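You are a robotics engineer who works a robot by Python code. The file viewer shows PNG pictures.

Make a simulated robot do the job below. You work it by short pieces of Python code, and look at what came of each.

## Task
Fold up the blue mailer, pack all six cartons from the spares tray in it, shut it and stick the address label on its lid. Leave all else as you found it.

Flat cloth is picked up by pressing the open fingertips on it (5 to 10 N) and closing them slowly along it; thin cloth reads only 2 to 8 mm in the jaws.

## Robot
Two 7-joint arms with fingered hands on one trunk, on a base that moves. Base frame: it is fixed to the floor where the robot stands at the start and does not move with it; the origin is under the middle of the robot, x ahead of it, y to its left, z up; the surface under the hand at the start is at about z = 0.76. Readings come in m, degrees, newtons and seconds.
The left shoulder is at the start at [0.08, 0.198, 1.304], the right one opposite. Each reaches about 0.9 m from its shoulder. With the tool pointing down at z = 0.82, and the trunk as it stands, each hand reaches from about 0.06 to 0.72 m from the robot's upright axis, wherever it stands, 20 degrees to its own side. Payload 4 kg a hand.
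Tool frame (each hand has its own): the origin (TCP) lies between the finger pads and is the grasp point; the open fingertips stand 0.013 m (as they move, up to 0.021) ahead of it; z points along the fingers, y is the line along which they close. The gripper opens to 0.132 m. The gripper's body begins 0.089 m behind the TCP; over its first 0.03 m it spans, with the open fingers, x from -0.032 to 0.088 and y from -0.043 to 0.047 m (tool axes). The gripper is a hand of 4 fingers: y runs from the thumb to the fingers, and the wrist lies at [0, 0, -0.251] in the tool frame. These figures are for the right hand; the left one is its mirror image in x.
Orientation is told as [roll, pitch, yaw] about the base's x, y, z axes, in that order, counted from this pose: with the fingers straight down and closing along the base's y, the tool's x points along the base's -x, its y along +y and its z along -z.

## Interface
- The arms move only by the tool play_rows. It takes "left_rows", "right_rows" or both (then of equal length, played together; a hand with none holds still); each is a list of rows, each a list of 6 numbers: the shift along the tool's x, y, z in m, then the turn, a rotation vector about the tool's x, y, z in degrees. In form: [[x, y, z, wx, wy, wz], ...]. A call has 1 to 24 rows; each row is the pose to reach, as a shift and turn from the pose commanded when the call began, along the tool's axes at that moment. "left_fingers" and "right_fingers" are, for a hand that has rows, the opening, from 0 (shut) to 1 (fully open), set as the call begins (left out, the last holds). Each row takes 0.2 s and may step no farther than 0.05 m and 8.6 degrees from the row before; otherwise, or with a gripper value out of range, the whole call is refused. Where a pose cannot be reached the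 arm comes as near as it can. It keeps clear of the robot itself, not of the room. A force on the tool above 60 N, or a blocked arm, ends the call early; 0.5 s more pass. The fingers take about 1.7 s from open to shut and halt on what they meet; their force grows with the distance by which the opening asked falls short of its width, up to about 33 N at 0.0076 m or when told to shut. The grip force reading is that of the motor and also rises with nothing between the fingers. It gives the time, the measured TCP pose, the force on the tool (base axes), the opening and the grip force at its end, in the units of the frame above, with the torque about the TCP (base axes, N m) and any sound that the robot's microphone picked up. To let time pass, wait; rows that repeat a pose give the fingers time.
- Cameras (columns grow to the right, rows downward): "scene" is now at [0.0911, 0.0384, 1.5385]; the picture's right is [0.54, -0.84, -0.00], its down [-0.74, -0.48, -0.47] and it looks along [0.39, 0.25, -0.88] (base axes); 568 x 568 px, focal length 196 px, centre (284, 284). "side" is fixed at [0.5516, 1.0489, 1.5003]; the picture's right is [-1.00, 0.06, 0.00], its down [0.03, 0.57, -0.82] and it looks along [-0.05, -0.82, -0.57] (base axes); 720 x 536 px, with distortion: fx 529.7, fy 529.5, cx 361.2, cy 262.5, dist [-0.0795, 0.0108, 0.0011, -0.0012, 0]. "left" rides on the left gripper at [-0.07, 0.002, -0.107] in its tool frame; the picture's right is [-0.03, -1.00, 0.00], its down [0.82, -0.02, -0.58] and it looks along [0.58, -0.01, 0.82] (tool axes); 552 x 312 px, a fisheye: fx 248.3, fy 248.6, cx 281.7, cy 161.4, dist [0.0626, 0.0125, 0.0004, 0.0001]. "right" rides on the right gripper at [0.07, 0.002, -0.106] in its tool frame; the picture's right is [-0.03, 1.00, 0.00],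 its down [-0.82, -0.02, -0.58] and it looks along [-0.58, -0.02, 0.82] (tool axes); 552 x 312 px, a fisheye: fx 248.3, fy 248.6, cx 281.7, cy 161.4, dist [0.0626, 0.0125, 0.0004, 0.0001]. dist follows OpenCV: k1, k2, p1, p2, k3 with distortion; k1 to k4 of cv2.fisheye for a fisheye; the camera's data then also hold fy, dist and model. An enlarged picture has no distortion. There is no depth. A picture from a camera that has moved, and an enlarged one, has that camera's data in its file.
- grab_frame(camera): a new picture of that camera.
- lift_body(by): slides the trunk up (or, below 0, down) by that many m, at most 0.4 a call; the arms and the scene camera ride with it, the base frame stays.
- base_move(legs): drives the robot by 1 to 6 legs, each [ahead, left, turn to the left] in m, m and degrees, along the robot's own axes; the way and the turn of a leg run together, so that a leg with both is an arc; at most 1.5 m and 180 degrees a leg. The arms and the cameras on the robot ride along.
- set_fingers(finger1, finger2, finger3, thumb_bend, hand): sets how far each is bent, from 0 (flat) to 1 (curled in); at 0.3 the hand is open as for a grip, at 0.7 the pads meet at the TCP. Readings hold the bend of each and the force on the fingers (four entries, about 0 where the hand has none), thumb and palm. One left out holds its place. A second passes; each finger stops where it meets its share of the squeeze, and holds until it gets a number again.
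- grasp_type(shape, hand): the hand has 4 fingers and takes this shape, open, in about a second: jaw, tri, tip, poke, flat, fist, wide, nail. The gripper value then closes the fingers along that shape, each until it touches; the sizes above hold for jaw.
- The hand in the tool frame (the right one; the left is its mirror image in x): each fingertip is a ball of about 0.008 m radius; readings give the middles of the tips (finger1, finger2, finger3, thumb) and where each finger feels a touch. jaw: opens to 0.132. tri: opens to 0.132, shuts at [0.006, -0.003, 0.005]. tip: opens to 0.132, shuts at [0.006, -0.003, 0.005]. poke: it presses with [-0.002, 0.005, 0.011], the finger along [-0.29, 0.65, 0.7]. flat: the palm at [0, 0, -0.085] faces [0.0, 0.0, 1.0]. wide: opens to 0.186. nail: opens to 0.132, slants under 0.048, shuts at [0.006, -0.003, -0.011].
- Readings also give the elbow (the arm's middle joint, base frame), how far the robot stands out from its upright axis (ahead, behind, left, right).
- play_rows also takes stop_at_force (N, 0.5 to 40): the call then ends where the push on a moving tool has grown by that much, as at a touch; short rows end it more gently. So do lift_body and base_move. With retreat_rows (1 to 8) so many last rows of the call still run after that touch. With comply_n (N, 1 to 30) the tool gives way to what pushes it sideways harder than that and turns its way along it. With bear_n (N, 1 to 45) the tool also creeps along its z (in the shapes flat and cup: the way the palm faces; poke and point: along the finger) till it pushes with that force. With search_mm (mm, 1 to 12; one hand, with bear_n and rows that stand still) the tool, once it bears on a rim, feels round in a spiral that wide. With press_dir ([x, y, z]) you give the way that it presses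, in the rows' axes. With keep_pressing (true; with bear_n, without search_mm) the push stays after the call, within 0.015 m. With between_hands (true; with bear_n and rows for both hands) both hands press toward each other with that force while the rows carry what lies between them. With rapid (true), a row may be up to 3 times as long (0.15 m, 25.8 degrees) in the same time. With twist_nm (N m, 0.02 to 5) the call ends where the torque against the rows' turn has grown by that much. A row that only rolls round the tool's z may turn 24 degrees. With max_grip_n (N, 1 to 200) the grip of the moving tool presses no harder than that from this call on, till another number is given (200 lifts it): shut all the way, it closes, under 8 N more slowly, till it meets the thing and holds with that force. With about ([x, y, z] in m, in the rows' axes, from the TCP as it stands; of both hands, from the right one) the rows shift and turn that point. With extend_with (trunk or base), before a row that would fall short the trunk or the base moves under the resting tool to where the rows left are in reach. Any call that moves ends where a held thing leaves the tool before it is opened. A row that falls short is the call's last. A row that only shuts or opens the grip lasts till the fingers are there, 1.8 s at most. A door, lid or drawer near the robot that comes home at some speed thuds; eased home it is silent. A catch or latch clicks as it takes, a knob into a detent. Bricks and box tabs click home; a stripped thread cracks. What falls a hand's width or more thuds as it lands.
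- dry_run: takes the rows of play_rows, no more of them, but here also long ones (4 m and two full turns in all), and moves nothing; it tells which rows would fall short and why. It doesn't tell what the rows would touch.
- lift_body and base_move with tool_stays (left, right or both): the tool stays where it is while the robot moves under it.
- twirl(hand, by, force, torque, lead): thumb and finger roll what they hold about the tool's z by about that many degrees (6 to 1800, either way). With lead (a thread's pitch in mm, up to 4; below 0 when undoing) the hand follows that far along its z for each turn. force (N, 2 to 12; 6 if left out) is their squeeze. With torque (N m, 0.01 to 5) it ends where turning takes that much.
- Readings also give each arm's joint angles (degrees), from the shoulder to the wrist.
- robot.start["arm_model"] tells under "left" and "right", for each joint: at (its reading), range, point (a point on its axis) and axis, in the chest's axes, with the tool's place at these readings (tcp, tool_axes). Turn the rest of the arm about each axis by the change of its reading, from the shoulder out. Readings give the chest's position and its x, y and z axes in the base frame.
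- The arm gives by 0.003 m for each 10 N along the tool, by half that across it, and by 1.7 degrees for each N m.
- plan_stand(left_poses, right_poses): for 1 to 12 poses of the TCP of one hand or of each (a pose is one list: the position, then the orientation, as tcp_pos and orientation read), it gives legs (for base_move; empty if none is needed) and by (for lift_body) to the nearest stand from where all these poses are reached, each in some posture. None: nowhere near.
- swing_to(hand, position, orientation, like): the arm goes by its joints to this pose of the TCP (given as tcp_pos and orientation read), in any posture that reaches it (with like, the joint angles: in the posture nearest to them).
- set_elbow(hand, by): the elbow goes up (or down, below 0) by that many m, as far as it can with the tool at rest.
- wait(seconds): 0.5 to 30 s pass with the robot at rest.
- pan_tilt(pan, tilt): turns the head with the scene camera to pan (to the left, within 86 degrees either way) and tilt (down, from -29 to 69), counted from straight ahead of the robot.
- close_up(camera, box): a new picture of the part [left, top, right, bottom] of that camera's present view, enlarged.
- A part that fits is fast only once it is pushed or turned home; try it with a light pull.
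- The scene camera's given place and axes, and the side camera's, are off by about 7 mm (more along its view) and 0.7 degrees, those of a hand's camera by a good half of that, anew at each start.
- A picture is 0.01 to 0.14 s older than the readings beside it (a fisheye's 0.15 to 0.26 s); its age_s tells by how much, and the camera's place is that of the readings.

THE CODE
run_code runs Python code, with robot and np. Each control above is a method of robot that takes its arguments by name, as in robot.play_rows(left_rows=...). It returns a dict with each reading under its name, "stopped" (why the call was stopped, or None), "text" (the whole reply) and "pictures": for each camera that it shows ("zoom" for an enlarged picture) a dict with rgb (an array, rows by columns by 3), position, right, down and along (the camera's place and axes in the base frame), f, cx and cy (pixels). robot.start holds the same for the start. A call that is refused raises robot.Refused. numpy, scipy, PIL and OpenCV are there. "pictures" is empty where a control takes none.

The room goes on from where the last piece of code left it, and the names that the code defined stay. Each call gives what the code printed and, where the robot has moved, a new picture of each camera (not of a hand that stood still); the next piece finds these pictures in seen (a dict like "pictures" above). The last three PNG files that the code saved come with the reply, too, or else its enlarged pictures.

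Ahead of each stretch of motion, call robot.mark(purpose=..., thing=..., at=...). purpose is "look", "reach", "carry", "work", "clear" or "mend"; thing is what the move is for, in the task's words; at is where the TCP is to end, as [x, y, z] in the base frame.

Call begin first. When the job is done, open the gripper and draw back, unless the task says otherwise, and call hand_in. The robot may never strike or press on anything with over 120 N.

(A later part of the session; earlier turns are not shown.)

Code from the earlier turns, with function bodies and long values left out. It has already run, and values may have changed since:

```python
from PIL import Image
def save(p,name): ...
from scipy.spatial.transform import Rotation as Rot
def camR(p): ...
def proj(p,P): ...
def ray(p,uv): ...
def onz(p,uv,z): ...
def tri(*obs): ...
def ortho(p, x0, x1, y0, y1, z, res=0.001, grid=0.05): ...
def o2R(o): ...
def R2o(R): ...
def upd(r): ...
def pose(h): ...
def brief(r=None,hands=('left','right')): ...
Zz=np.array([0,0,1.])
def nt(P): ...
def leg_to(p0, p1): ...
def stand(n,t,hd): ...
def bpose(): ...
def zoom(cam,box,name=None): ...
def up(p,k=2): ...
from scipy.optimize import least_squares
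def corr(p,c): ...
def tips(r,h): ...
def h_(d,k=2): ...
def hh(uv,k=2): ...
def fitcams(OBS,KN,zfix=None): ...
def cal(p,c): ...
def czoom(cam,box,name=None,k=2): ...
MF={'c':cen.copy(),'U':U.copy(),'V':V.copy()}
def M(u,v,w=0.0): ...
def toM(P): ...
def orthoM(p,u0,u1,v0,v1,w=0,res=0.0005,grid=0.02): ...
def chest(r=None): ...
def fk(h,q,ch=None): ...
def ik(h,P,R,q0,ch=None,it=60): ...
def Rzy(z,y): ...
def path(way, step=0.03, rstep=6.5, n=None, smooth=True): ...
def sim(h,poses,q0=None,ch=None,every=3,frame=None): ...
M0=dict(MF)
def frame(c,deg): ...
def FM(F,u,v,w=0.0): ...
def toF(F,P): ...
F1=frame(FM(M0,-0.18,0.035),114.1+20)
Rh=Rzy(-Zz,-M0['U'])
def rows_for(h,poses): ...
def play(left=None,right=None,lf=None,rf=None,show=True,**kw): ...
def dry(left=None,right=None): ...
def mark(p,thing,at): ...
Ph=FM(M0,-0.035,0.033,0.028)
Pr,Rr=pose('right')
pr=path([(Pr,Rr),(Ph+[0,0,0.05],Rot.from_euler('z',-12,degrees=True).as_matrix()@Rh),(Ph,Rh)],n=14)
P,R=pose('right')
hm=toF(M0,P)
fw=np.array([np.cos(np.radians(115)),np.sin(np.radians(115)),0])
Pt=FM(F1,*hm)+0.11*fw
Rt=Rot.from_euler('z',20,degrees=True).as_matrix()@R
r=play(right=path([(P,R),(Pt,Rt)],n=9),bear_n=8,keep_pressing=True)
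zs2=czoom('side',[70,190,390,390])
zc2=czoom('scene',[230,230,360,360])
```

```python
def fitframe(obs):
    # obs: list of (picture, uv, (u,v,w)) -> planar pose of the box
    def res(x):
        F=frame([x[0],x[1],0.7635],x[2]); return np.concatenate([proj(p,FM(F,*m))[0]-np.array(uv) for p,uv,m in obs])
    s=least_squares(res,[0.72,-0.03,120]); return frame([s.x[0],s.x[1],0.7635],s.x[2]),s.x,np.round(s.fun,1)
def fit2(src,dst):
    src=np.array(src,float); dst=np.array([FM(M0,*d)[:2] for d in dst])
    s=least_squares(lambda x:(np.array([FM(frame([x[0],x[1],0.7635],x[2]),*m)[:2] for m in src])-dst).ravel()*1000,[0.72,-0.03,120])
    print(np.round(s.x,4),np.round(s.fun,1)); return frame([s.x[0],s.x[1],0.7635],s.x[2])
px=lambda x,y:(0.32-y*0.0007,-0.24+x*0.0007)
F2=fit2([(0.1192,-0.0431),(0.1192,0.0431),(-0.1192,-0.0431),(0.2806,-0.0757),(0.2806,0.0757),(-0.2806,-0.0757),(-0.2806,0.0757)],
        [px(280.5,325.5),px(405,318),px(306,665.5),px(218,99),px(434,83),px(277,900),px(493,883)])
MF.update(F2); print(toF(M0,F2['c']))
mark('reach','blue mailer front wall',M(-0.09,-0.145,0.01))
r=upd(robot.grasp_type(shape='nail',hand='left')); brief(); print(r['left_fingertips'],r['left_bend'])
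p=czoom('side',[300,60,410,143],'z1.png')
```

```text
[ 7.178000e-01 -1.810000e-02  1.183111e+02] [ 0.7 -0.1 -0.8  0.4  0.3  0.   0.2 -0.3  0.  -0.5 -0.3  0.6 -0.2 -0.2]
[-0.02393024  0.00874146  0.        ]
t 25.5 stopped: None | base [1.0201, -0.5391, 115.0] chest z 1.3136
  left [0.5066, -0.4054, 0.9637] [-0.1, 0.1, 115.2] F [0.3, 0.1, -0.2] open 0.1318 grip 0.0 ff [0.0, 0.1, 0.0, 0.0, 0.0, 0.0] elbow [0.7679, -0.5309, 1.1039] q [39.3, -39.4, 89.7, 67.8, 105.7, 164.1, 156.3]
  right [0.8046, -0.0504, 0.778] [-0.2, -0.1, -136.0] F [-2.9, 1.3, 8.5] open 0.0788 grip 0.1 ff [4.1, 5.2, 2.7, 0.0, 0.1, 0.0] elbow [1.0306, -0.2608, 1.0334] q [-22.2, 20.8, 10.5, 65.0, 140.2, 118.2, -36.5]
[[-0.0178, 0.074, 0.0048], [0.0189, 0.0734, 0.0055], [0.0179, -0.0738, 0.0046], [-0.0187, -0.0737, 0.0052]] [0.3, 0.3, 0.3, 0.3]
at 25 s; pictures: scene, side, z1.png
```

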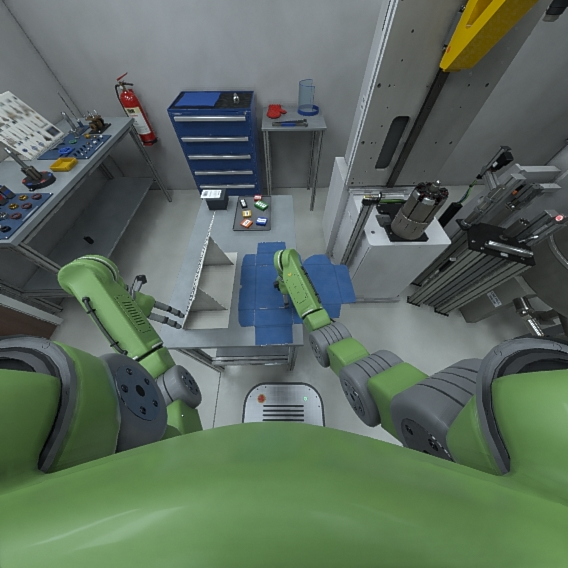

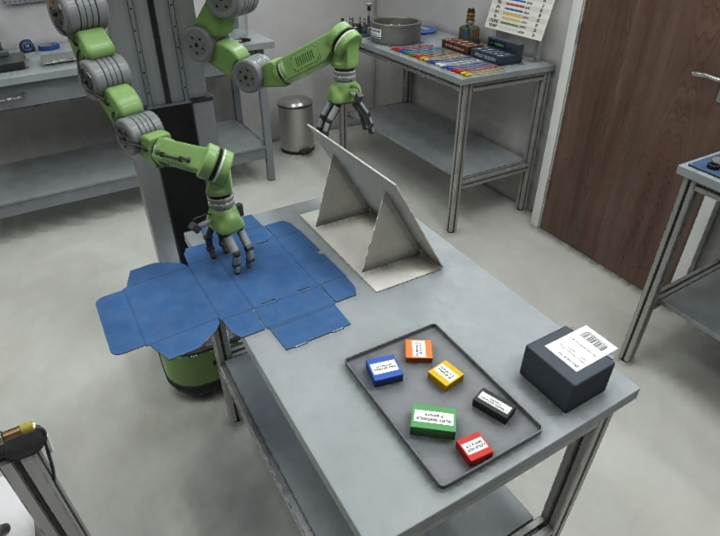

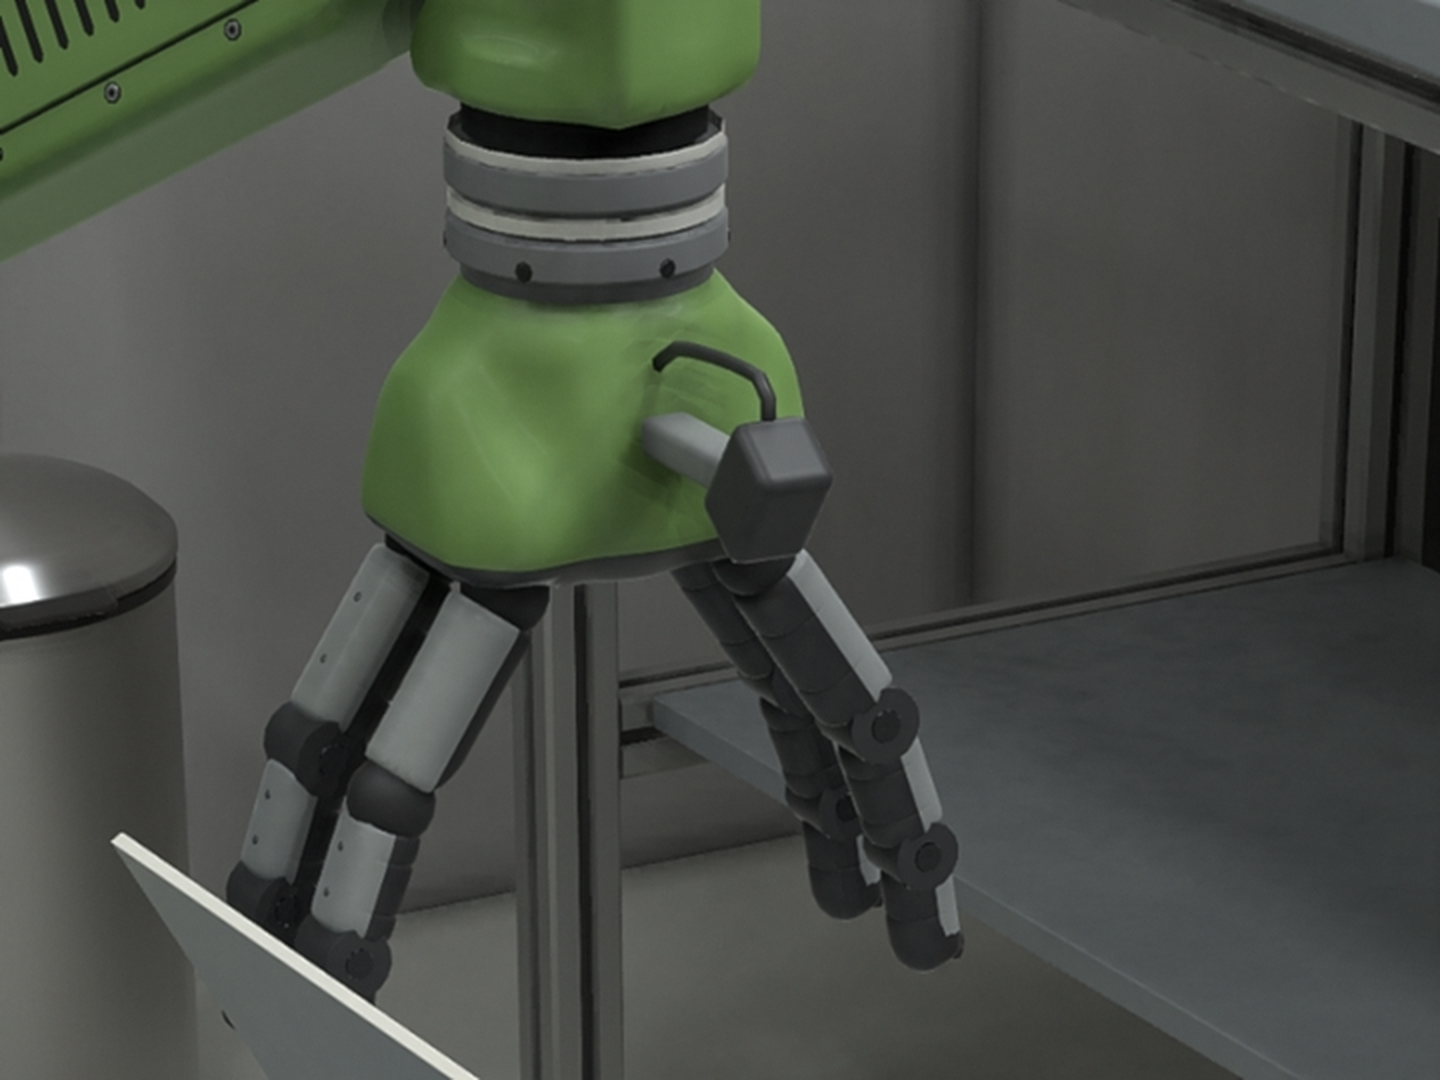

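```python
# point cloud of the card stand (frame M0)
CP=[]
for u in np.arange(-0.24,0.18,0.01):
    dv=-0.044*(u+0.24)
    for s in np.linspace(0,1,30): CP.append(FM(M0,u,-0.213-0.16*s+dv,0.262*(1-s)))
    for v in np.arange(-0.37,-0.17,0.02): CP.append(FM(M0,u,v+dv,0.0))
for u in(-0.16,0.09):
    dv=-0.044*(u+0.24)
    for s in np.linspace(0,1,25): CP.append(FM(M0,u,-0.18-0.055*s+dv,0.225*s))
CP=np.array(CP)
def hand_sph(h,P,R,half=0.074):
    sx=1 if h=='right' else -1; S=[]
    for x in(-.018,.018):
        for sy in(-1,1):
            for y,z in((half,.005),(0.5*half+0.03,-.03),(0.3*half+0.033,-.055),(.035,-.085)): S.append((x,sy*y,z,.010))
            S+=[(x*.8,sy*.028,-.10,.02),(x*.7,sy*.022,-.125,.02)]
    S+=[(sx*.076,0,-.118,.018),(sx*.05,0,-.12,.008),(-sx*.04,0,-.105,.012),(0,0,-.16,.034),(0,0,-.19,.04),(0,0,-.225,.045),(0,0,-.255,.055)]
    S=np.array(S); return P+S[:,:3]@R.T,S[:,3]
def arm_sph(pts):
    C=[];r=[]
    for s in np.linspace(0,1,8): C.append(pts[4]*(1-s)+pts[5]*s); r.append(.042)
    C+=[pts[3],pts[2]]; r+=[.07,.08]
    return np.array(C),np.array(r)
def clr(C,r,cloud): return (np.linalg.norm(C[:,None]-cloud[None],axis=2)-r[:,None]).min()
def cardclr(h,poses,half=0.074,q0=None,ch=None):
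    o=sim(h,poses,every=0,q0=q0,ch=ch)
    print('hand',[int(1000*clr(*hand_sph(h,P,R,half),CP)) for P,R in poses]); print('arm ',[int(1000*clr(*arm_sph(x[2]),CP)) for x in o]); print('q end',np.round(o[-1][0]),'err',round(max(x[1] for x in o),3))
def Rz(d): return Rot.from_euler('z',d,degrees=True).as_matrix()
Pl,Rl=pose('left'); Rlv=Rzy(-Zz,MF['V'])
way=[(Pl,Rl),(FM(M0,-0.31,-0.31,0.14),Rz(-30)@Rl),(FM(M0,-0.325,-0.21,0.10),Rz(-90)@Rl),(FM(M0,-0.27,-0.125,0.08),Rz(-140)@Rl),(M(-0.10,-0.135,0.05),Rlv)]
pl=path(way,n=24); cardclr('left',pl); dry(left=pl)
print(np.round(np.abs(np.diff(np.array(rows_for('left',pl)),axis=0)).max(0),3))
```

```text
hand [36, 49, 53, 32, 15, 6, 4, 6, 16, 19, 29, 39, 44, 46, 46, 47, 49, 52, 53, 54, 55, 37, -2, -4]
arm  [146, 138, 131, 125, 120, 114, 108, 100, 94, 89, 85, 81, 78, 76, 75, 74, 74, 74, 74, 72, 69, 65, 60, 55]
q end [ -2. -16.  66.  46. 140. 118.  56.] err 0.0
every row is in reach
left fingertips at the last pose, as now bent (base frame): [[0.72, -0.151, 0.809], [0.703, -0.119, 0.809], [0.573, -0.189, 0.809], [0.59, -0.221, 0.809]]
[0.034 0.014 0.017 0.021 0.023 7.37 ]
at 25 s; pictures: scene, side
```

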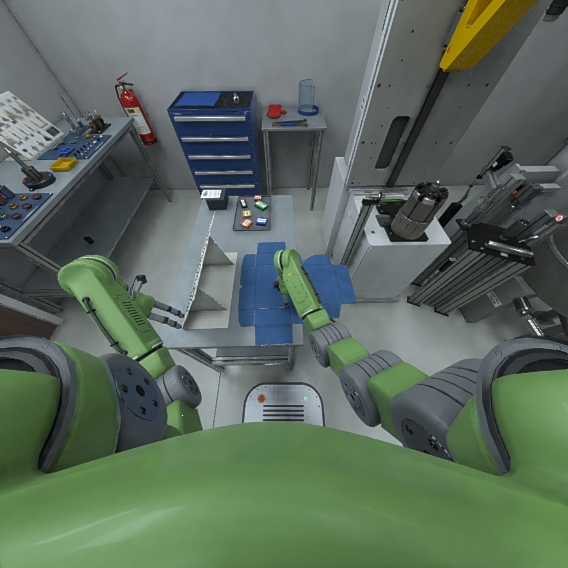

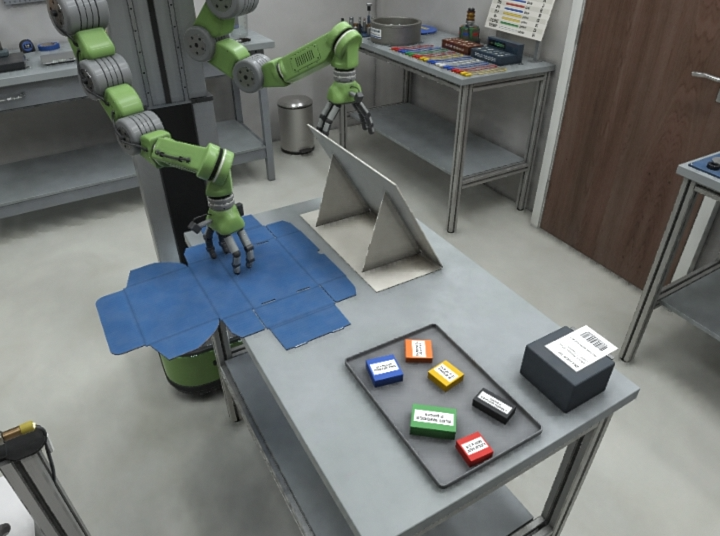

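```python
way=[(Pl,Rl),(FM(M0,-0.335,-0.315,0.13),Rz(-30)@Rl),(FM(M0,-0.34,-0.21,0.09),Rz(-85)@Rl),(FM(M0,-0.27,-0.11,0.075),Rz(-135)@Rl),(FM(M0,-0.17,-0.092,0.06),Rz(-165)@Rl),(M(-0.075,-0.11,0.045),Rlv)]
pl=path(way,n=24); cardclr('left',pl); dry(left=pl)
print(np.round(np.abs(np.diff(np.array(rows_for('left',pl)),axis=0)).max(0),3))
```

```text
hand [45, 66, 54, 38, 28, 29, 25, 29, 38, 41, 50, 58, 57, 56, 57, 60, 64, 67, 70, 57, 52, 23, 24, 28]
arm  [150, 145, 141, 136, 130, 122, 113, 105, 97, 91, 86, 83, 80, 78, 78, 79, 81, 83, 84, 83, 80, 78, 74, 68]
q end [ -5.  -7.  59.  43. 141. 116.  60.] err 0.0
left hand would fall short: row 1, 2, 3, 4, 5, 6, 7, 8, 9, 10, 11, 12, 13, 14, 15, 16, 17, 18, 19 (row 1: the arm would meet the robot's body; short by 0.021 m and 6.0 degrees; another posture of the arm reaches the last pose; with extend_with the robot looks for a place from which the rows are in reach)
left fingertips at the last pose, as now bent (base frame): [[0.731, -0.117, 0.804], [0.714, -0.085, 0.804], [0.583, -0.155, 0.804], [0.6, -0.187, 0.804]]
[0.035 0.017 0.02  0.071 0.075 7.462]
at 25 s; pictures: scene, side
```

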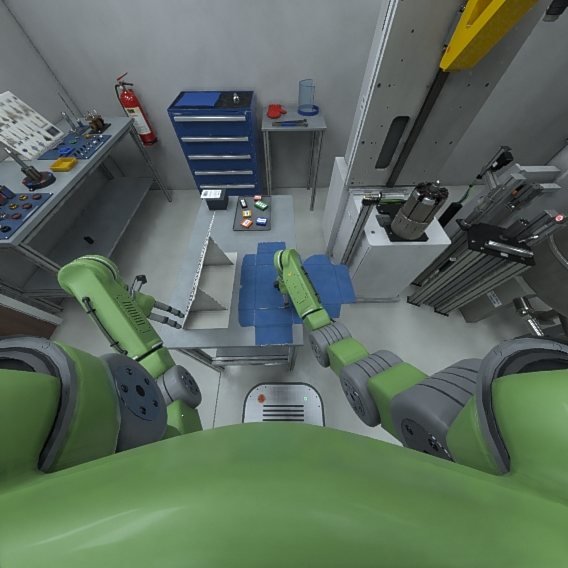

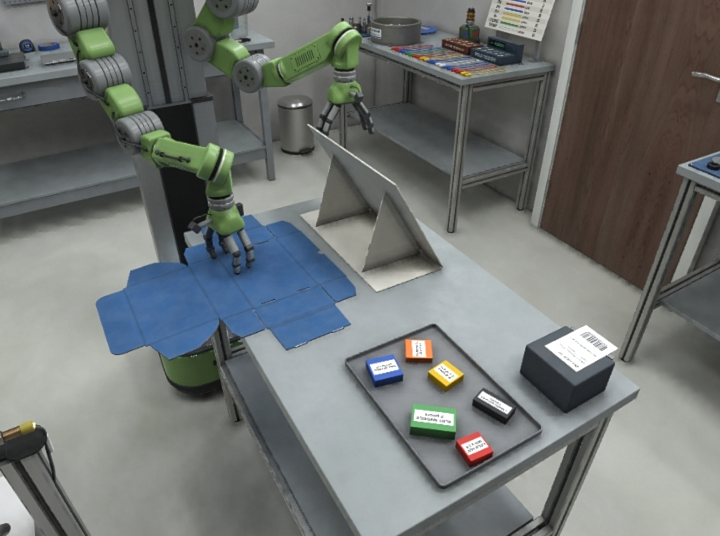

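```python
for w1,w2 in[((-0.305,-0.35,0.13),(-0.335,-0.29,0.075)),((-0.30,-0.36,0.12),(-0.335,-0.30,0.06))]:
    way=[(Pl,Rl),(FM(M0,*w1),Rz(-12)@Rl),(FM(M0,*w2),Rz(-42)@Rl),(FM(M0,-0.335,-0.2,0.06),Rz(-88)@Rl),(FM(M0,-0.27,-0.11,0.06),Rz(-135)@Rl),(FM(M0,-0.17,-0.092,0.055),Rz(-165)@Rl),(M(-0.075,-0.11,0.045),Rlv)]
    pl=path(way,n=24,step=0.04); cardclr('left',pl); dry(left=pl)
    print(np.round(np.abs(np.diff(np.array(rows_for('left',pl)),axis=0)).max(0),3))
```

```text
hand [42, 54, 44, 17, 10, 23, 28, 38, 44, 51, 49, 48, 47, 48, 53, 56, 60, 64, 66, 51, 46, 28, 20, 28]
arm  [135, 125, 118, 109, 101, 94, 88, 82, 76, 71, 67, 65, 64, 64, 66, 68, 72, 75, 78, 79, 78, 77, 74, 67]
q end [ -5.  -6.  56.  46. 140. 118.  59.] err 0.0
left hand would fall short: row 6 (row 6: the arm would meet the robot's body; short by 0.018 m and 7.0 degrees; another posture of the arm reaches the last pose; with extend_with the robot looks for a place from which the rows are in reach)
left fingertips at the last pose, as now bent (base frame): [[0.731, -0.117, 0.804], [0.714, -0.085, 0.804], [0.583, -0.155, 0.804], [0.6, -0.187, 0.804]]
[0.042 0.019 0.029 0.082 0.088 7.37 ]
hand [35, 47, 52, 21, 8, 23, 28, 35, 44, 50, 49, 48, 47, 48, 53, 56, 60, 64, 66, 51, 46, 29, 20, 28]
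arm  [133, 124, 118, 110, 102, 94, 89, 83, 77, 71, 67, 65, 64, 64, 65, 68, 72, 75, 78, 79, 78, 77, 74, 67]
q end [ -5.  -6.  55.  47. 140. 118.  58.] err 0.0
left hand would fall short: row 6 (row 6: the arm would meet the robot's body; short by 0.008 m and 3.0 degrees; another posture of the arm reaches the last pose; with extend_with the robot looks for a place from which the rows are in reach)
left fingertips at the last pose, as now bent (base frame): [[0.731, -0.117, 0.804], [0.714, -0.085, 0.804], [0.583, -0.155, 0.804], [0.6, -0.187, 0.804]]
[0.042 0.02  0.033 0.083 0.088 7.43 ]
at 25 s; pictures: scene, side
```

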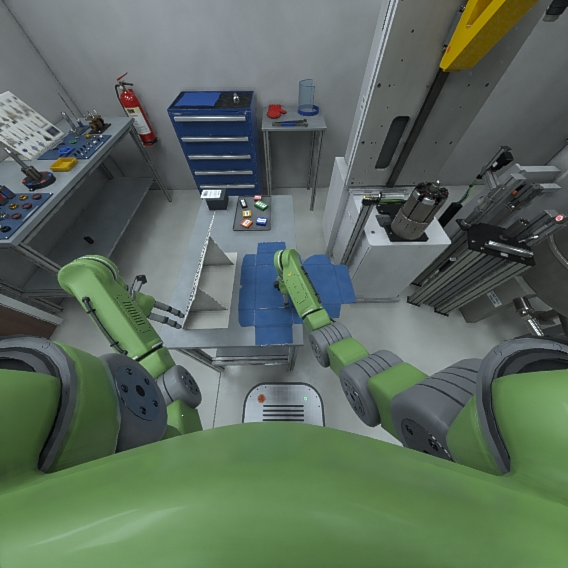

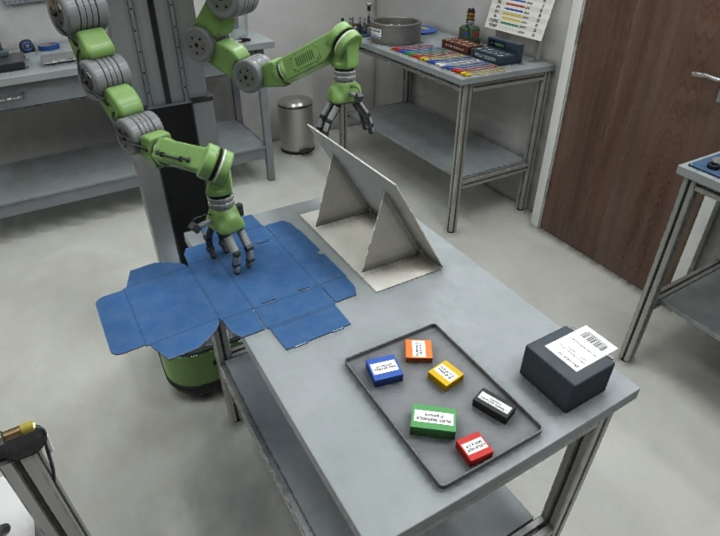

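```python
way=[(Pl,Rl),(FM(M0,-0.315,-0.365,0.125),Rz(-50)@Rl),(FM(M0,-0.33,-0.33,0.065),Rz(-105)@Rl),(FM(M0,-0.325,-0.2,0.055),Rz(-145)@Rl),(FM(M0,-0.27,-0.11,0.055),Rz(-162)@Rl),(FM(M0,-0.17,-0.09,0.055),Rz(-172)@Rl),(M(-0.075,-0.11,0.045),Rlv)]
pl=path(way,n=24,step=0.036); cardclr('left',pl)
t=robot.dry_run(left_rows=rows_for('left',pl))['text']; print(t)
d=np.diff(np.array(rows_for('left',pl)),axis=0); print(np.linalg.norm(d[:,:3],axis=1).max(),np.linalg.norm(d[:,3:],axis=1).max())
```

```text
hand [38, 53, 69, 78, 67, 58, 51, 46, 29, 10, -1, 7, 5, 15, 32, 45, 46, 42, 46, 60, 42, 31, 24, 28]
arm  [151, 149, 147, 146, 144, 141, 137, 133, 129, 125, 121, 116, 113, 104, 89, 72, 60, 54, 58, 72, 79, 79, 78, 69]
q end [ -5.  -8.  62.  39. 142. 114.  60.] err 0.0
every row is in reach
left fingertips at the last pose, as now bent (base frame): [[0.731, -0.117, 0.804], [0.714, -0.085, 0.804], [0.583, -0.155, 0.804], [0.6, -0.187, 0.804]]
0.04884769488241116 8.085444829307406
at 25 s; pictures: scene, side
```

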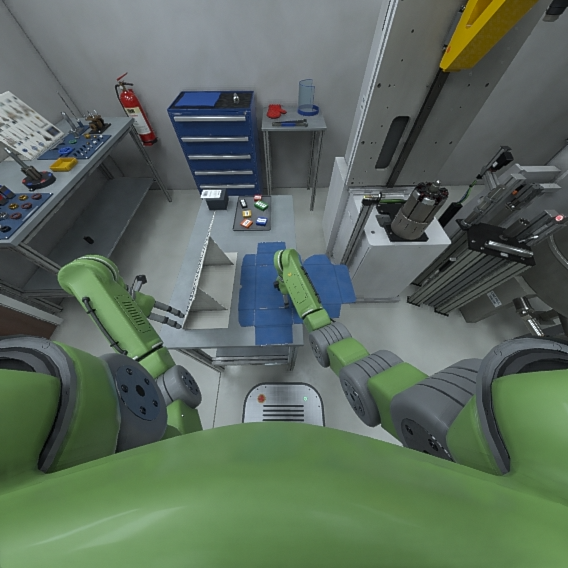

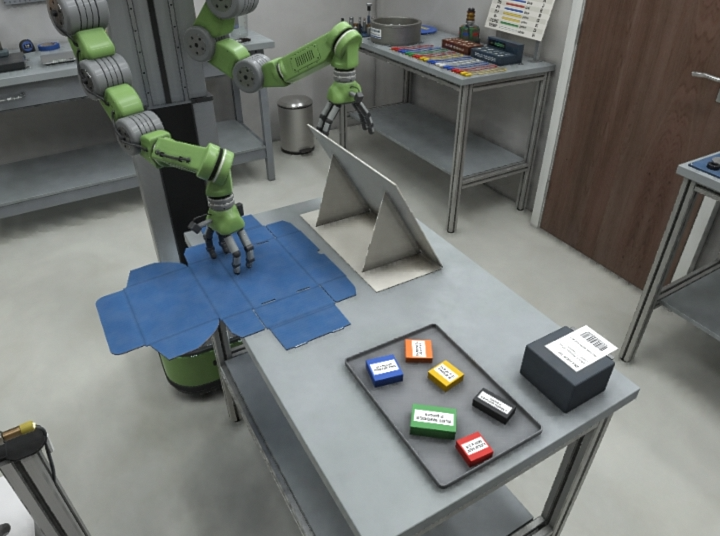

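```python
def safe(h,pl,minc=0.018,half=0.074):
    c=min(clr(*hand_sph(h,P,R,half),CP) for P,R in pl)
    idx=np.unique(np.round(np.linspace(0,len(pl)-1,min(24,len(pl)))).astype(int))
    t=robot.dry_run(**{h+'_rows':rows_for(h,[pl[i] for i in idx])})['text'].split('\n')[0]
    print('card clearance %.3f'%c,t); return c>minc and t.startswith('every')
way=[(Pl,Rl),(FM(M0,-0.32,-0.385,0.125),Rz(-55)@Rl),(FM(M0,-0.34,-0.37,0.07),Rz(-120)@Rl),(FM(M0,-0.325,-0.21,0.055),Rz(-158)@Rl),(FM(M0,-0.27,-0.11,0.055),Rz(-168)@Rl),(FM(M0,-0.17,-0.09,0.055),Rz(-174)@Rl),(M(-0.075,-0.11,0.045),Rlv)]
pl=path(way,step=0.042,rstep=8)
print(len(pl))
if safe('left',pl):
    r=play(left=pl,lf=0.25); print(r['left_fingertips'],r['left_bend'],np.round(toM(tips(r,'left')),4))
    p=czoom('side',[235,170,375,275],'z1.png'); p2=czoom('left',[130,20,430,312],'z2.png')
```

```text
27
card clearance 0.020 left hand would fall short: row 14 (row 14: the arm would meet the robot's body; short by 0.01 m and 7.0 degrees; another posture of the arm reaches the last pose; with extend_with the robot looks for a place from which the rows are in reach)
at 25 s; pictures: scene, side
```

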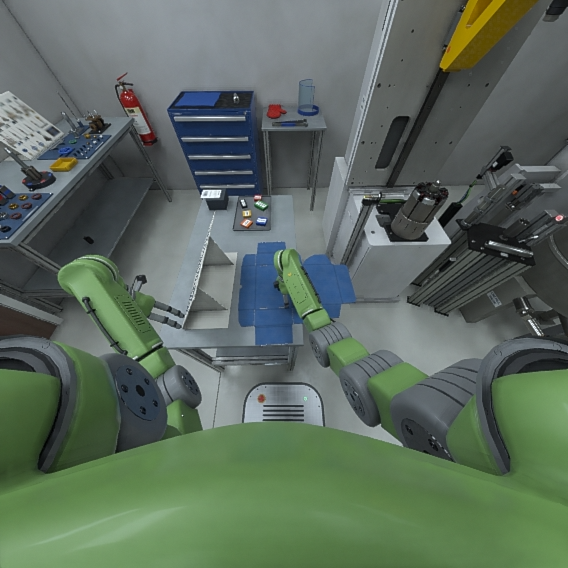

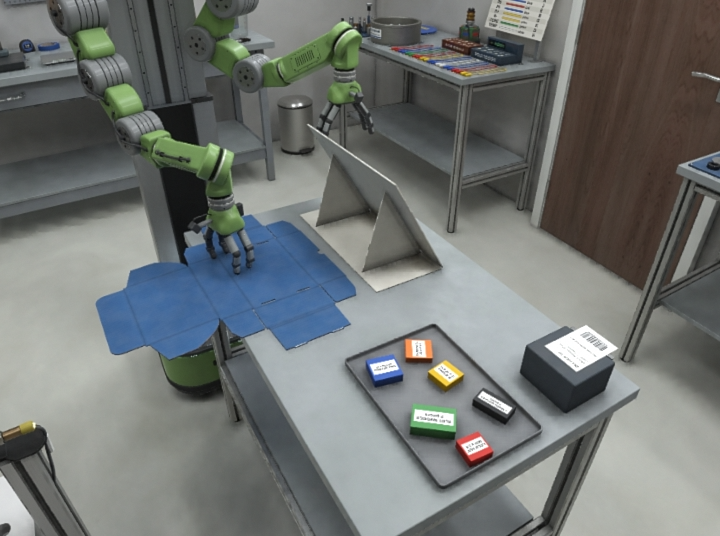

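```python
ok=False
for a,b in[((-0.33,-0.375,0.06),(-0.315,-0.22,0.045)),((-0.325,-0.375,0.05),(-0.31,-0.22,0.04)),((-0.32,-0.385,0.05),(-0.31,-0.22,0.04))]:
    way=[(Pl,Rl),(FM(M0,-0.32,-0.385,0.125),Rz(-58)@Rl),(FM(M0,*a),Rz(-132)@Rl),(FM(M0,*b),Rz(-165)@Rl),(FM(M0,-0.265,-0.11,0.05),Rz(-171)@Rl),(FM(M0,-0.17,-0.09,0.055),Rz(-175)@Rl),(M(-0.075,-0.11,0.045),Rlv)]
    pl=path(way,step=0.042,rstep=8)
    if safe('left',pl,0.012): ok=True; break
if ok:
    r=play(left=pl,lf=0.25); print(r['left_fingertips'],r['left_bend'],np.round(toM(tips(r,'left')),4))
    p=czoom('side',[235,170,375,275],'z1.png'); p2=czoom('left',[130,20,430,312],'z2.png')
```

```text
card clearance 0.011 left hand would fall short: row 16 (row 16: the arm would meet the robot's body; short by 0.057 m and 15.0 degrees; another posture of the arm reaches the last pose; with extend_with the robot looks for a place from which the rows are in reach)
card clearance 0.004 left hand would fall short: row 16 (row 16: the arm would meet the robot's body; short by 0.056 m and 15.0 degrees; another posture of the arm reaches the last pose; with extend_with the robot looks for a place from which the rows are in reach)
card clearance 0.003 left hand would fall short: row 16 (row 16: the arm would meet the robot's body; short by 0.048 m and 13.0 degrees; another posture of the arm reaches the last pose; with extend_with the robot looks for a place from which the rows are in reach)
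at 25 s; pictures: scene, side
```

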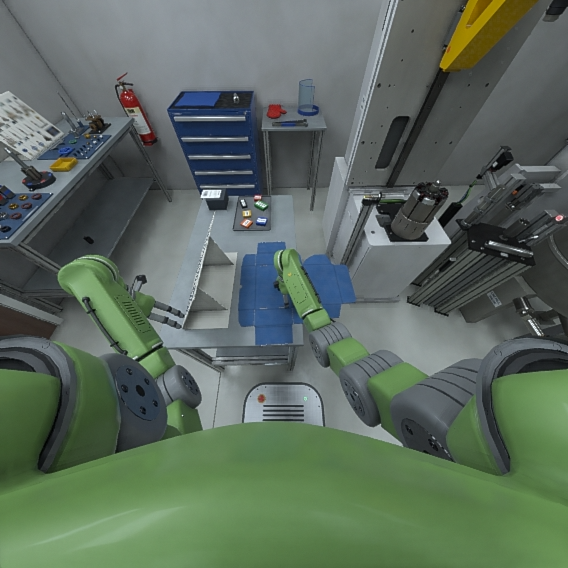

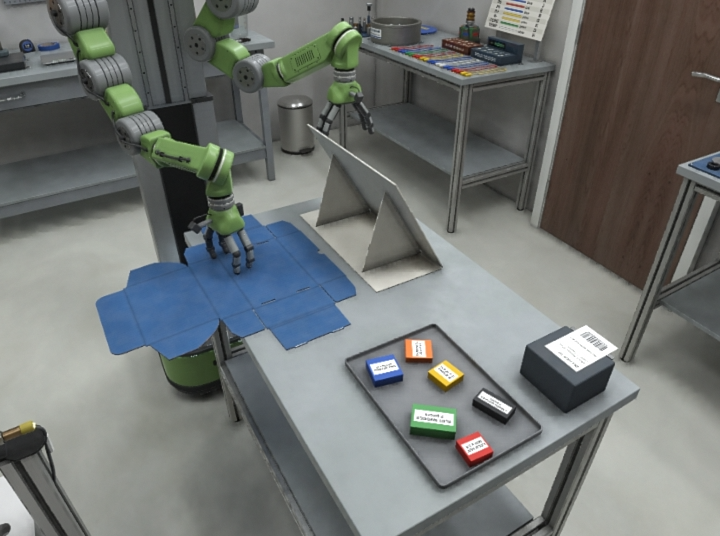

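```python
def safe(h,pl,minc=0.018,half=0.074):
    c=min(clr(*hand_sph(h,P,R,half),CP) for P,R in pl)
    q=pl if len(pl)<=24 else pl[:23]+[pl[-1]]
    t=robot.dry_run(**{h+'_rows':rows_for(h,q)})['text'].split('\n')[0]
    print('card clearance %.3f'%c,t); return c>minc and t.startswith('every')
way=[(Pl,Rl),(FM(M0,-0.32,-0.385,0.125),Rz(-55)@Rl),(FM(M0,-0.34,-0.37,0.07),Rz(-120)@Rl),(FM(M0,-0.328,-0.21,0.06),Rz(-158)@Rl),(FM(M0,-0.27,-0.11,0.055),Rz(-168)@Rl),(FM(M0,-0.17,-0.09,0.055),Rz(-174)@Rl),(M(-0.075,-0.11,0.045),Rlv)]
pl=path(way,step=0.032,rstep=8); print(len(pl))
if safe('left',pl):
    r=play(left=pl,lf=0.25); print(r['left_fingertips'],r['left_bend'],np.round(toM(tips(r,'left')),4))
    p=czoom('side',[235,170,375,275],'z1.png'); p2=czoom('left',[130,20,430,312],'z2.png')
```

```text
29
card clearance 0.020 left hand would fall short: row 16 (row 16: the arm would meet the robot's body; short by 0.014 m and 8.0 degrees; another posture of the arm reaches the last pose; with extend_with the robot looks for a place from which the rows are in reach)
at 25 s; pictures: scene, side
```

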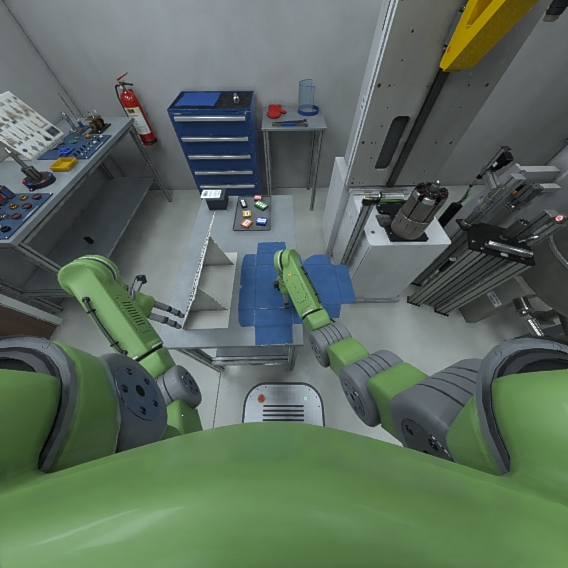

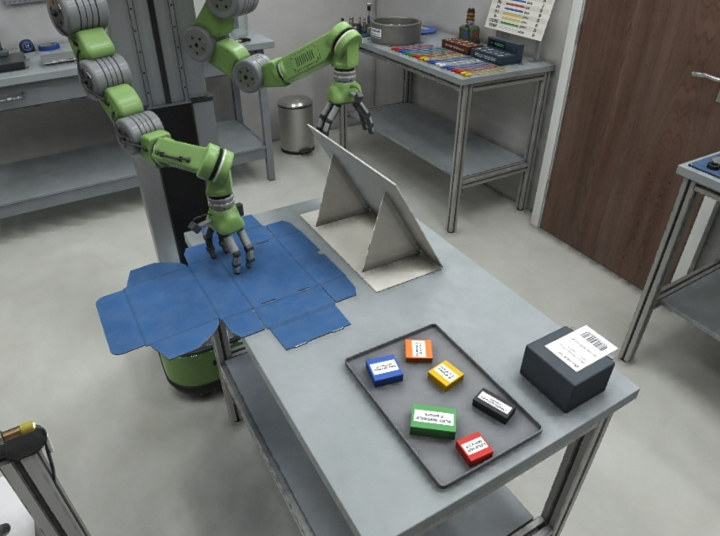

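```python
way=[(Pl,Rl),(FM(M0,-0.315,-0.365,0.125),Rz(-50)@Rl),(FM(M0,-0.33,-0.33,0.065),Rz(-105)@Rl),(FM(M0,-0.325,-0.2,0.055),Rz(-145)@Rl),(FM(M0,-0.27,-0.11,0.055),Rz(-162)@Rl),(FM(M0,-0.17,-0.09,0.055),Rz(-172)@Rl),(M(-0.075,-0.11,0.045),Rlv)]
plA=path(way,n=24,step=0.036)
r=play(left=plA[:7],lf=0.25); print(r['left_fingertips'],r['left_bend'])
p=czoom('side',[310,90,420,173],'z1.png'); p2=czoom('left',[120,0,440,312],'z2.png')
```

```text
t 27.5 stopped: None | base [1.0201, -0.5391, 115.0] chest z 1.3114
  left [0.4951, -0.4378, 0.8803] [-0.2, -0.1, 58.5] F [0.1, 0.6, 0.1] open 0.0332 grip 0.1 ff [0.1, 0.0, 0.0, 0.1, 0.0, 0.0] elbow [0.7826, -0.5391, 1.0713] q [45.2, -38.3, 76.8, 69.7, 126.8, 139.0, 114.8]
  right [0.806, -0.0513, 0.7768] [0.1, 0.0, -135.9] F [-0.3, 0.7, 6.8] open 0.08 grip 0.0 ff [4.3, 1.0, 1.7, 0.0, 0.1, 0.0] elbow [1.0325, -0.2636, 1.0297] q [-22.2, 20.9, 10.3, 65.3, 139.7, 119.0, -37.0]
  TEXT: left joints allow a turn about the tool's z of: [0.0, -70.0]
[[-0.0184, 0.0226, -0.0108], [0.017, 0.0227, -0.0109], [0.0179, -0.0234, -0.0107], [-0.0181, -0.0257, -0.01]] [0.66, 0.66, 0.66, 0.49]
at 28 s; pictures: scene, left, side, z1.png, z2.png
```

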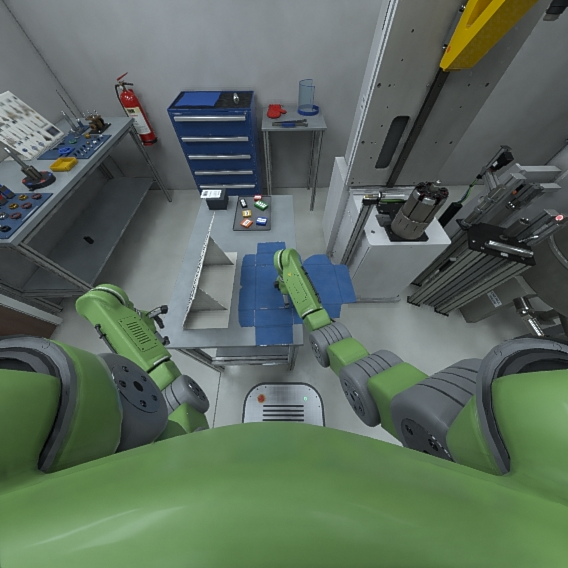

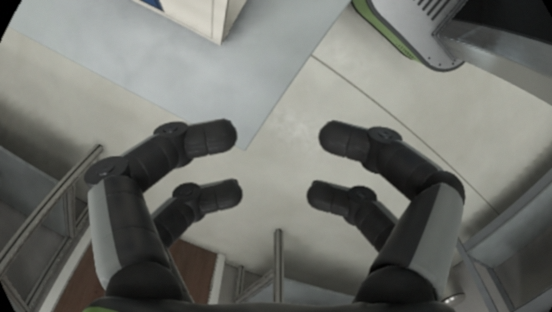

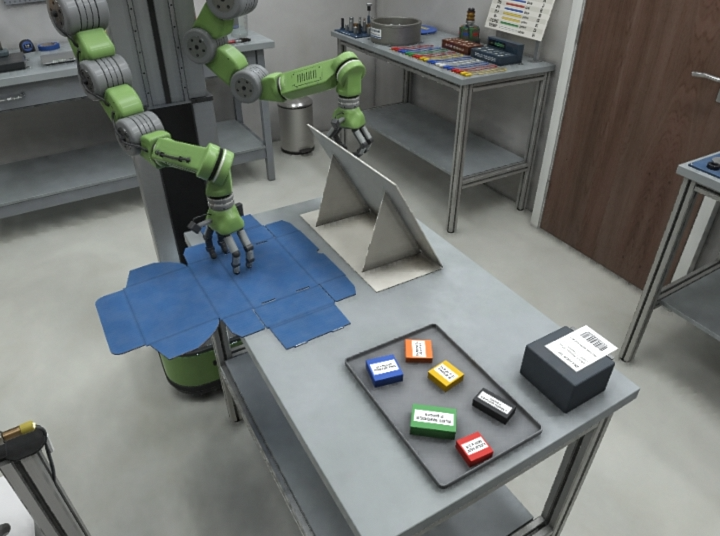

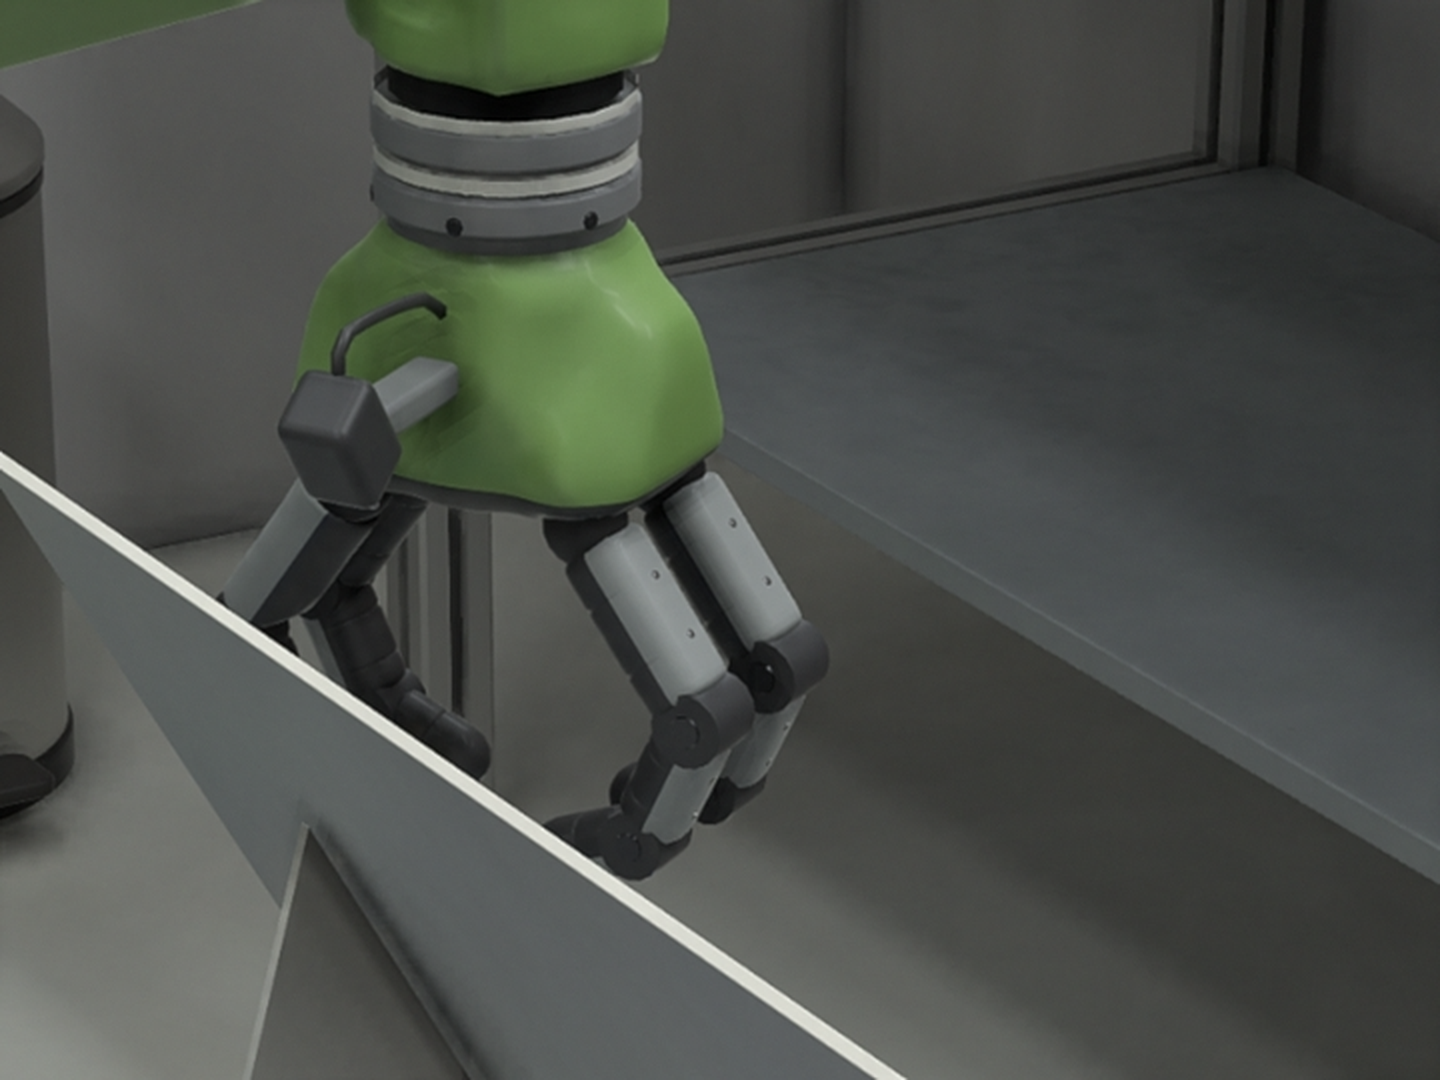

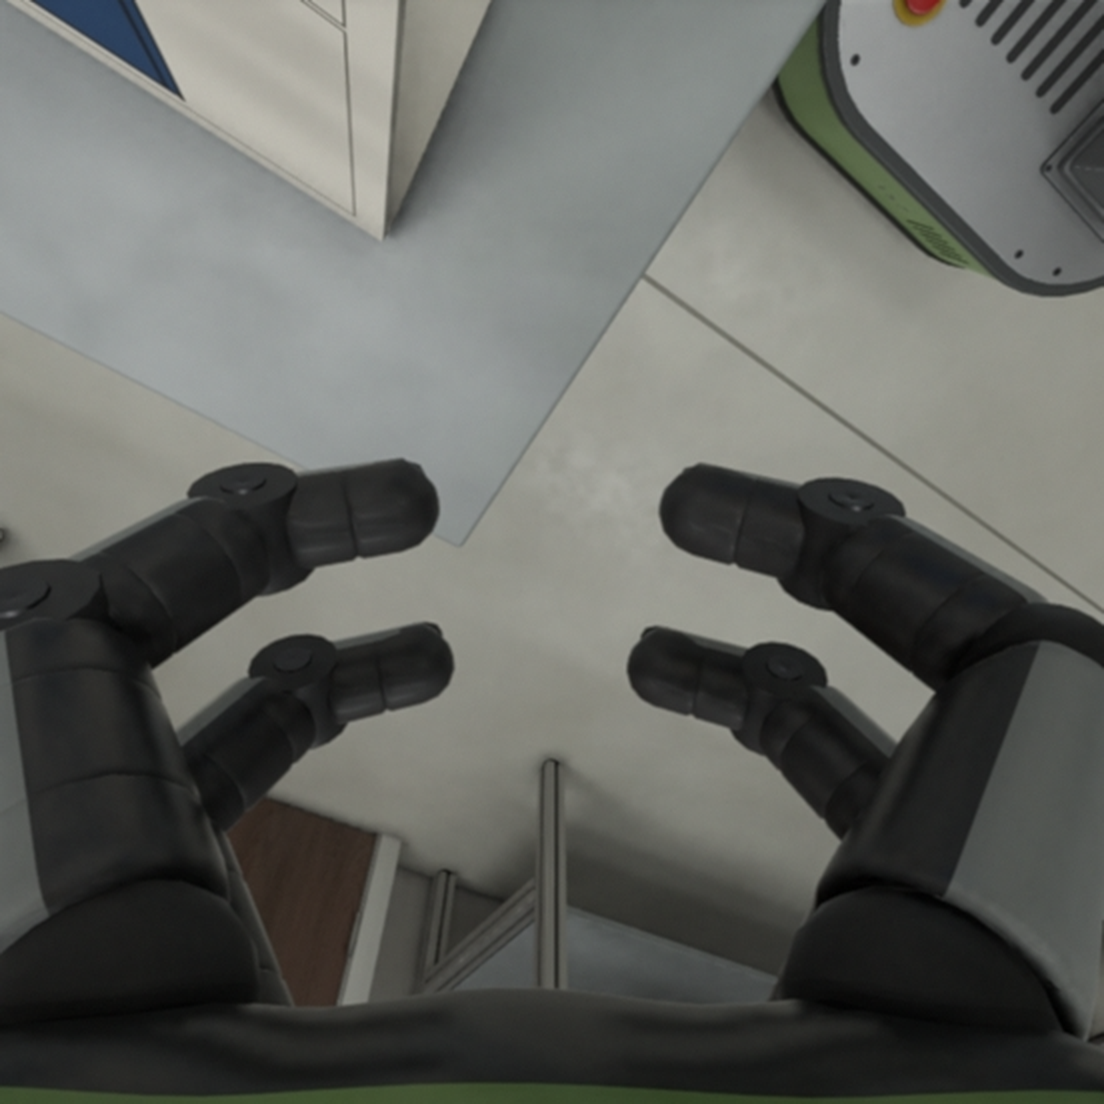

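```python
def toTool(h,P): P0,Ra=pose(h); return (np.array(P)-P0)@Ra
def onplane(p,uv,P0,n):
    d=ray(p,uv); o=np.array(p['position']); t=((np.array(P0)-o)@n)/(d@n); return o+d*t[:,None]
P0,Ra=pose('left')
for x,uvs in[(-0.029,[(243,487),(10,600),(850,500)]),(-0.018,[(390,508),(712,512),(410,460),(695,464)]),(0.007,[(293,660),(783,665)]),(0.018,[(412,667),(668,668),(440,628),(645,630)])]:
    print(x,np.round(toTool('left',onplane(p2,[hh(u) for u in uvs],P0+x*Ra[:,0],Ra[:,0])),4).tolist())
rest=plA[7:-1]+[(M(-0.075,-0.125,0.03),Rlv)]
if safe('left',rest,0.012,half=0.05):
    r=play(left=rest); print(r['left_fingertips'],r['left_bend'],np.round(toM(tips(r,'left')),4))
    p=czoom('side',[235,170,375,275],'z1.png'); p2=czoom('left',[130,0,430,300],'z2.png')
```

```text
-0.029 [[-0.029, 0.0429, -0.0302], [-0.029, 0.0562, -0.0543], [-0.029, -0.0351, -0.0302]]
-0.018 [[-0.018, 0.0286, -0.0156], [-0.018, -0.0218, -0.0147], [-0.018, 0.0286, 0.0015], [-0.018, -0.022, 0.0024]]
0.007 [[0.007, 0.0461, -0.0235], [0.007, -0.0364, -0.0226]]
0.018 [[0.018, 0.0294, -0.013], [0.018, -0.0195, -0.0121], [0.018, 0.0257, -0.0014], [0.018, -0.0163, -0.0008]]
card clearance 0.023 every row is in reach
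Traceback (most recent call last):
  File "code29", line 10, in <module>
    r=play(left=rest); print(r['left_fingertips'],r['left_bend'],np.round(toM(tips(r,'left')),4))
  File "code16", line 18, in play
    r=upd(robot.play_rows(**a))
          ~~~~~~~~~~~~~~~^^^^^
Refused: row 17 steps farther than a row can; nothing moved
at 28 s; pictures: scene, side
```

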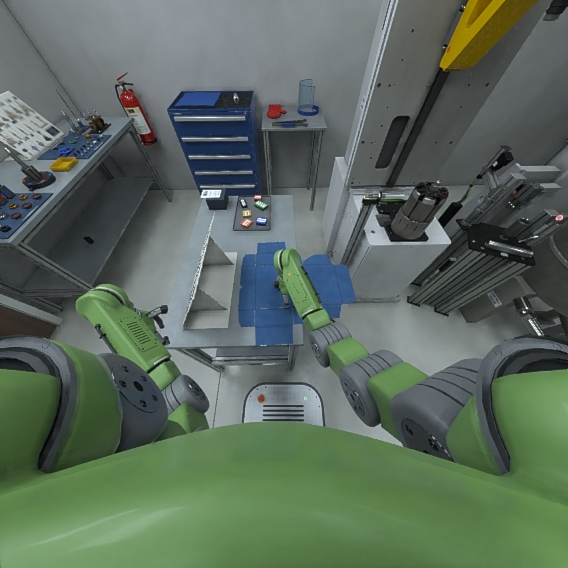

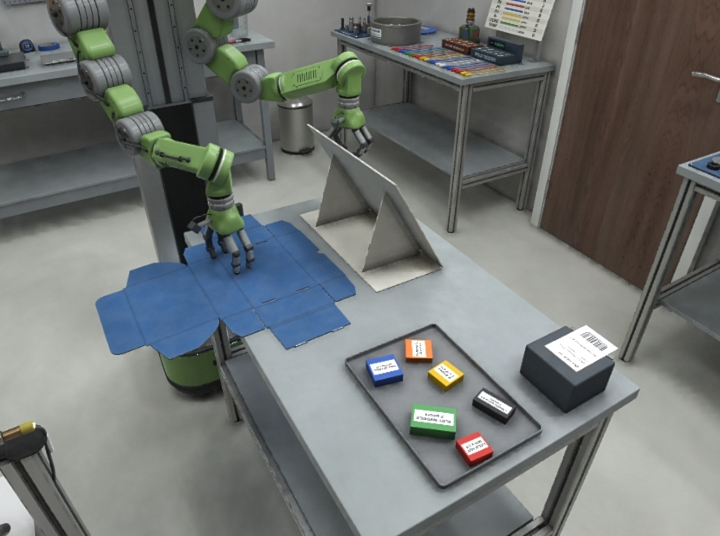

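```python
def dense(h,poses,step=0.048,rstep=8.3):
    out=[]; prev=pose(h)
    for P,R in poses:
        n=int(np.ceil(max(np.linalg.norm(P-prev[0])/step,np.degrees(Rot.from_matrix(prev[1].T@R).magnitude())/rstep,1e-9)))
        out+=path([prev,(P,R)],n=n) if n>1 else [(P,R)]
        prev=(P,R)
    return out
def Rfront(tilt,F=None):
    F=F or MF; a=np.radians(tilt); return Rzy(np.sin(a)*F['V']-np.cos(a)*Zz,np.cos(a)*F['V']+np.sin(a)*Zz)
def at(Pw,R,tp): return (np.array(Pw)-R@np.array(tp),R)
tipo=np.array([0,-0.0243,-0.0105])
rest=dense('left',plA[7:-2]+path([plA[-3],at(M(-0.07,-0.150,0.04),Rfront(3),tipo),at(M(-0.07,-0.170,0.014),Rfront(6),tipo)],n=5))
if safe('left',rest,0.005,half=0.05):
    r=play(left=rest); print(r['left_fingertips'],r['left_bend'],np.round(toM(tips(r,'left')),4))
    p=czoom('side',[265,110,405,290],'z1.png'); p2=czoom('left',[130,0,430,300],'z2.png')
```

```text
card clearance 0.006 every row is in reach
t 28.6 stopped: stopped in row 3 (left hand): the arm was blocked (arm near the robot's body); the commanded pose is now the measured one | base [1.0201, -0.539, 115.0] chest z 1.3083
  left [0.5006, -0.4352, 0.8633] [-0.2, 0.3, 46.4] F [-0.6, 0.2, 0.5] open 0.0323 grip 0.1 ff [0.0, 0.0, 0.1, 0.1, 0.0, 0.0] elbow [0.7864, -0.5367, 1.061] q [44.4, -38.7, 74.3, 71.3, 128.4, 136.3, 105.4]
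  right [0.8045, -0.0502, 0.7771] [0.0, 0.0, -135.8] F [0.3, 1.5, 8.9] open 0.0796 grip 0.0 ff [6.0, 0.2, 3.4, 0.0, 0.0, 0.1] elbow [1.0339, -0.259, 1.026] q [-22.3, 20.9, 10.7, 65.5, 139.2, 119.8, -37.6]
  TEXT: left joints allow a turn about the tool's z of: [0.0, -90.0] | stops so far: 1 | stopped in row 3 (left hand): the arm was blocked (arm near the robot's body); the commanded pose is now the measured one
[[-0.0179, 0.0241, -0.0109], [0.0176, 0.0242, -0.0109], [0.0183, -0.024, -0.0109], [-0.018, -0.0242, -0.0104]] [0.65, 0.65, 0.65, 0.5] [[-0.2356 -0.3794  0.1105]
 [-0.2466 -0.4132  0.1107]
 [-0.2926 -0.3989  0.1109]
 [-0.2815 -0.3643  0.1102]]
at 29 s; pictures: scene, left, side, z1.png, z2.png
```

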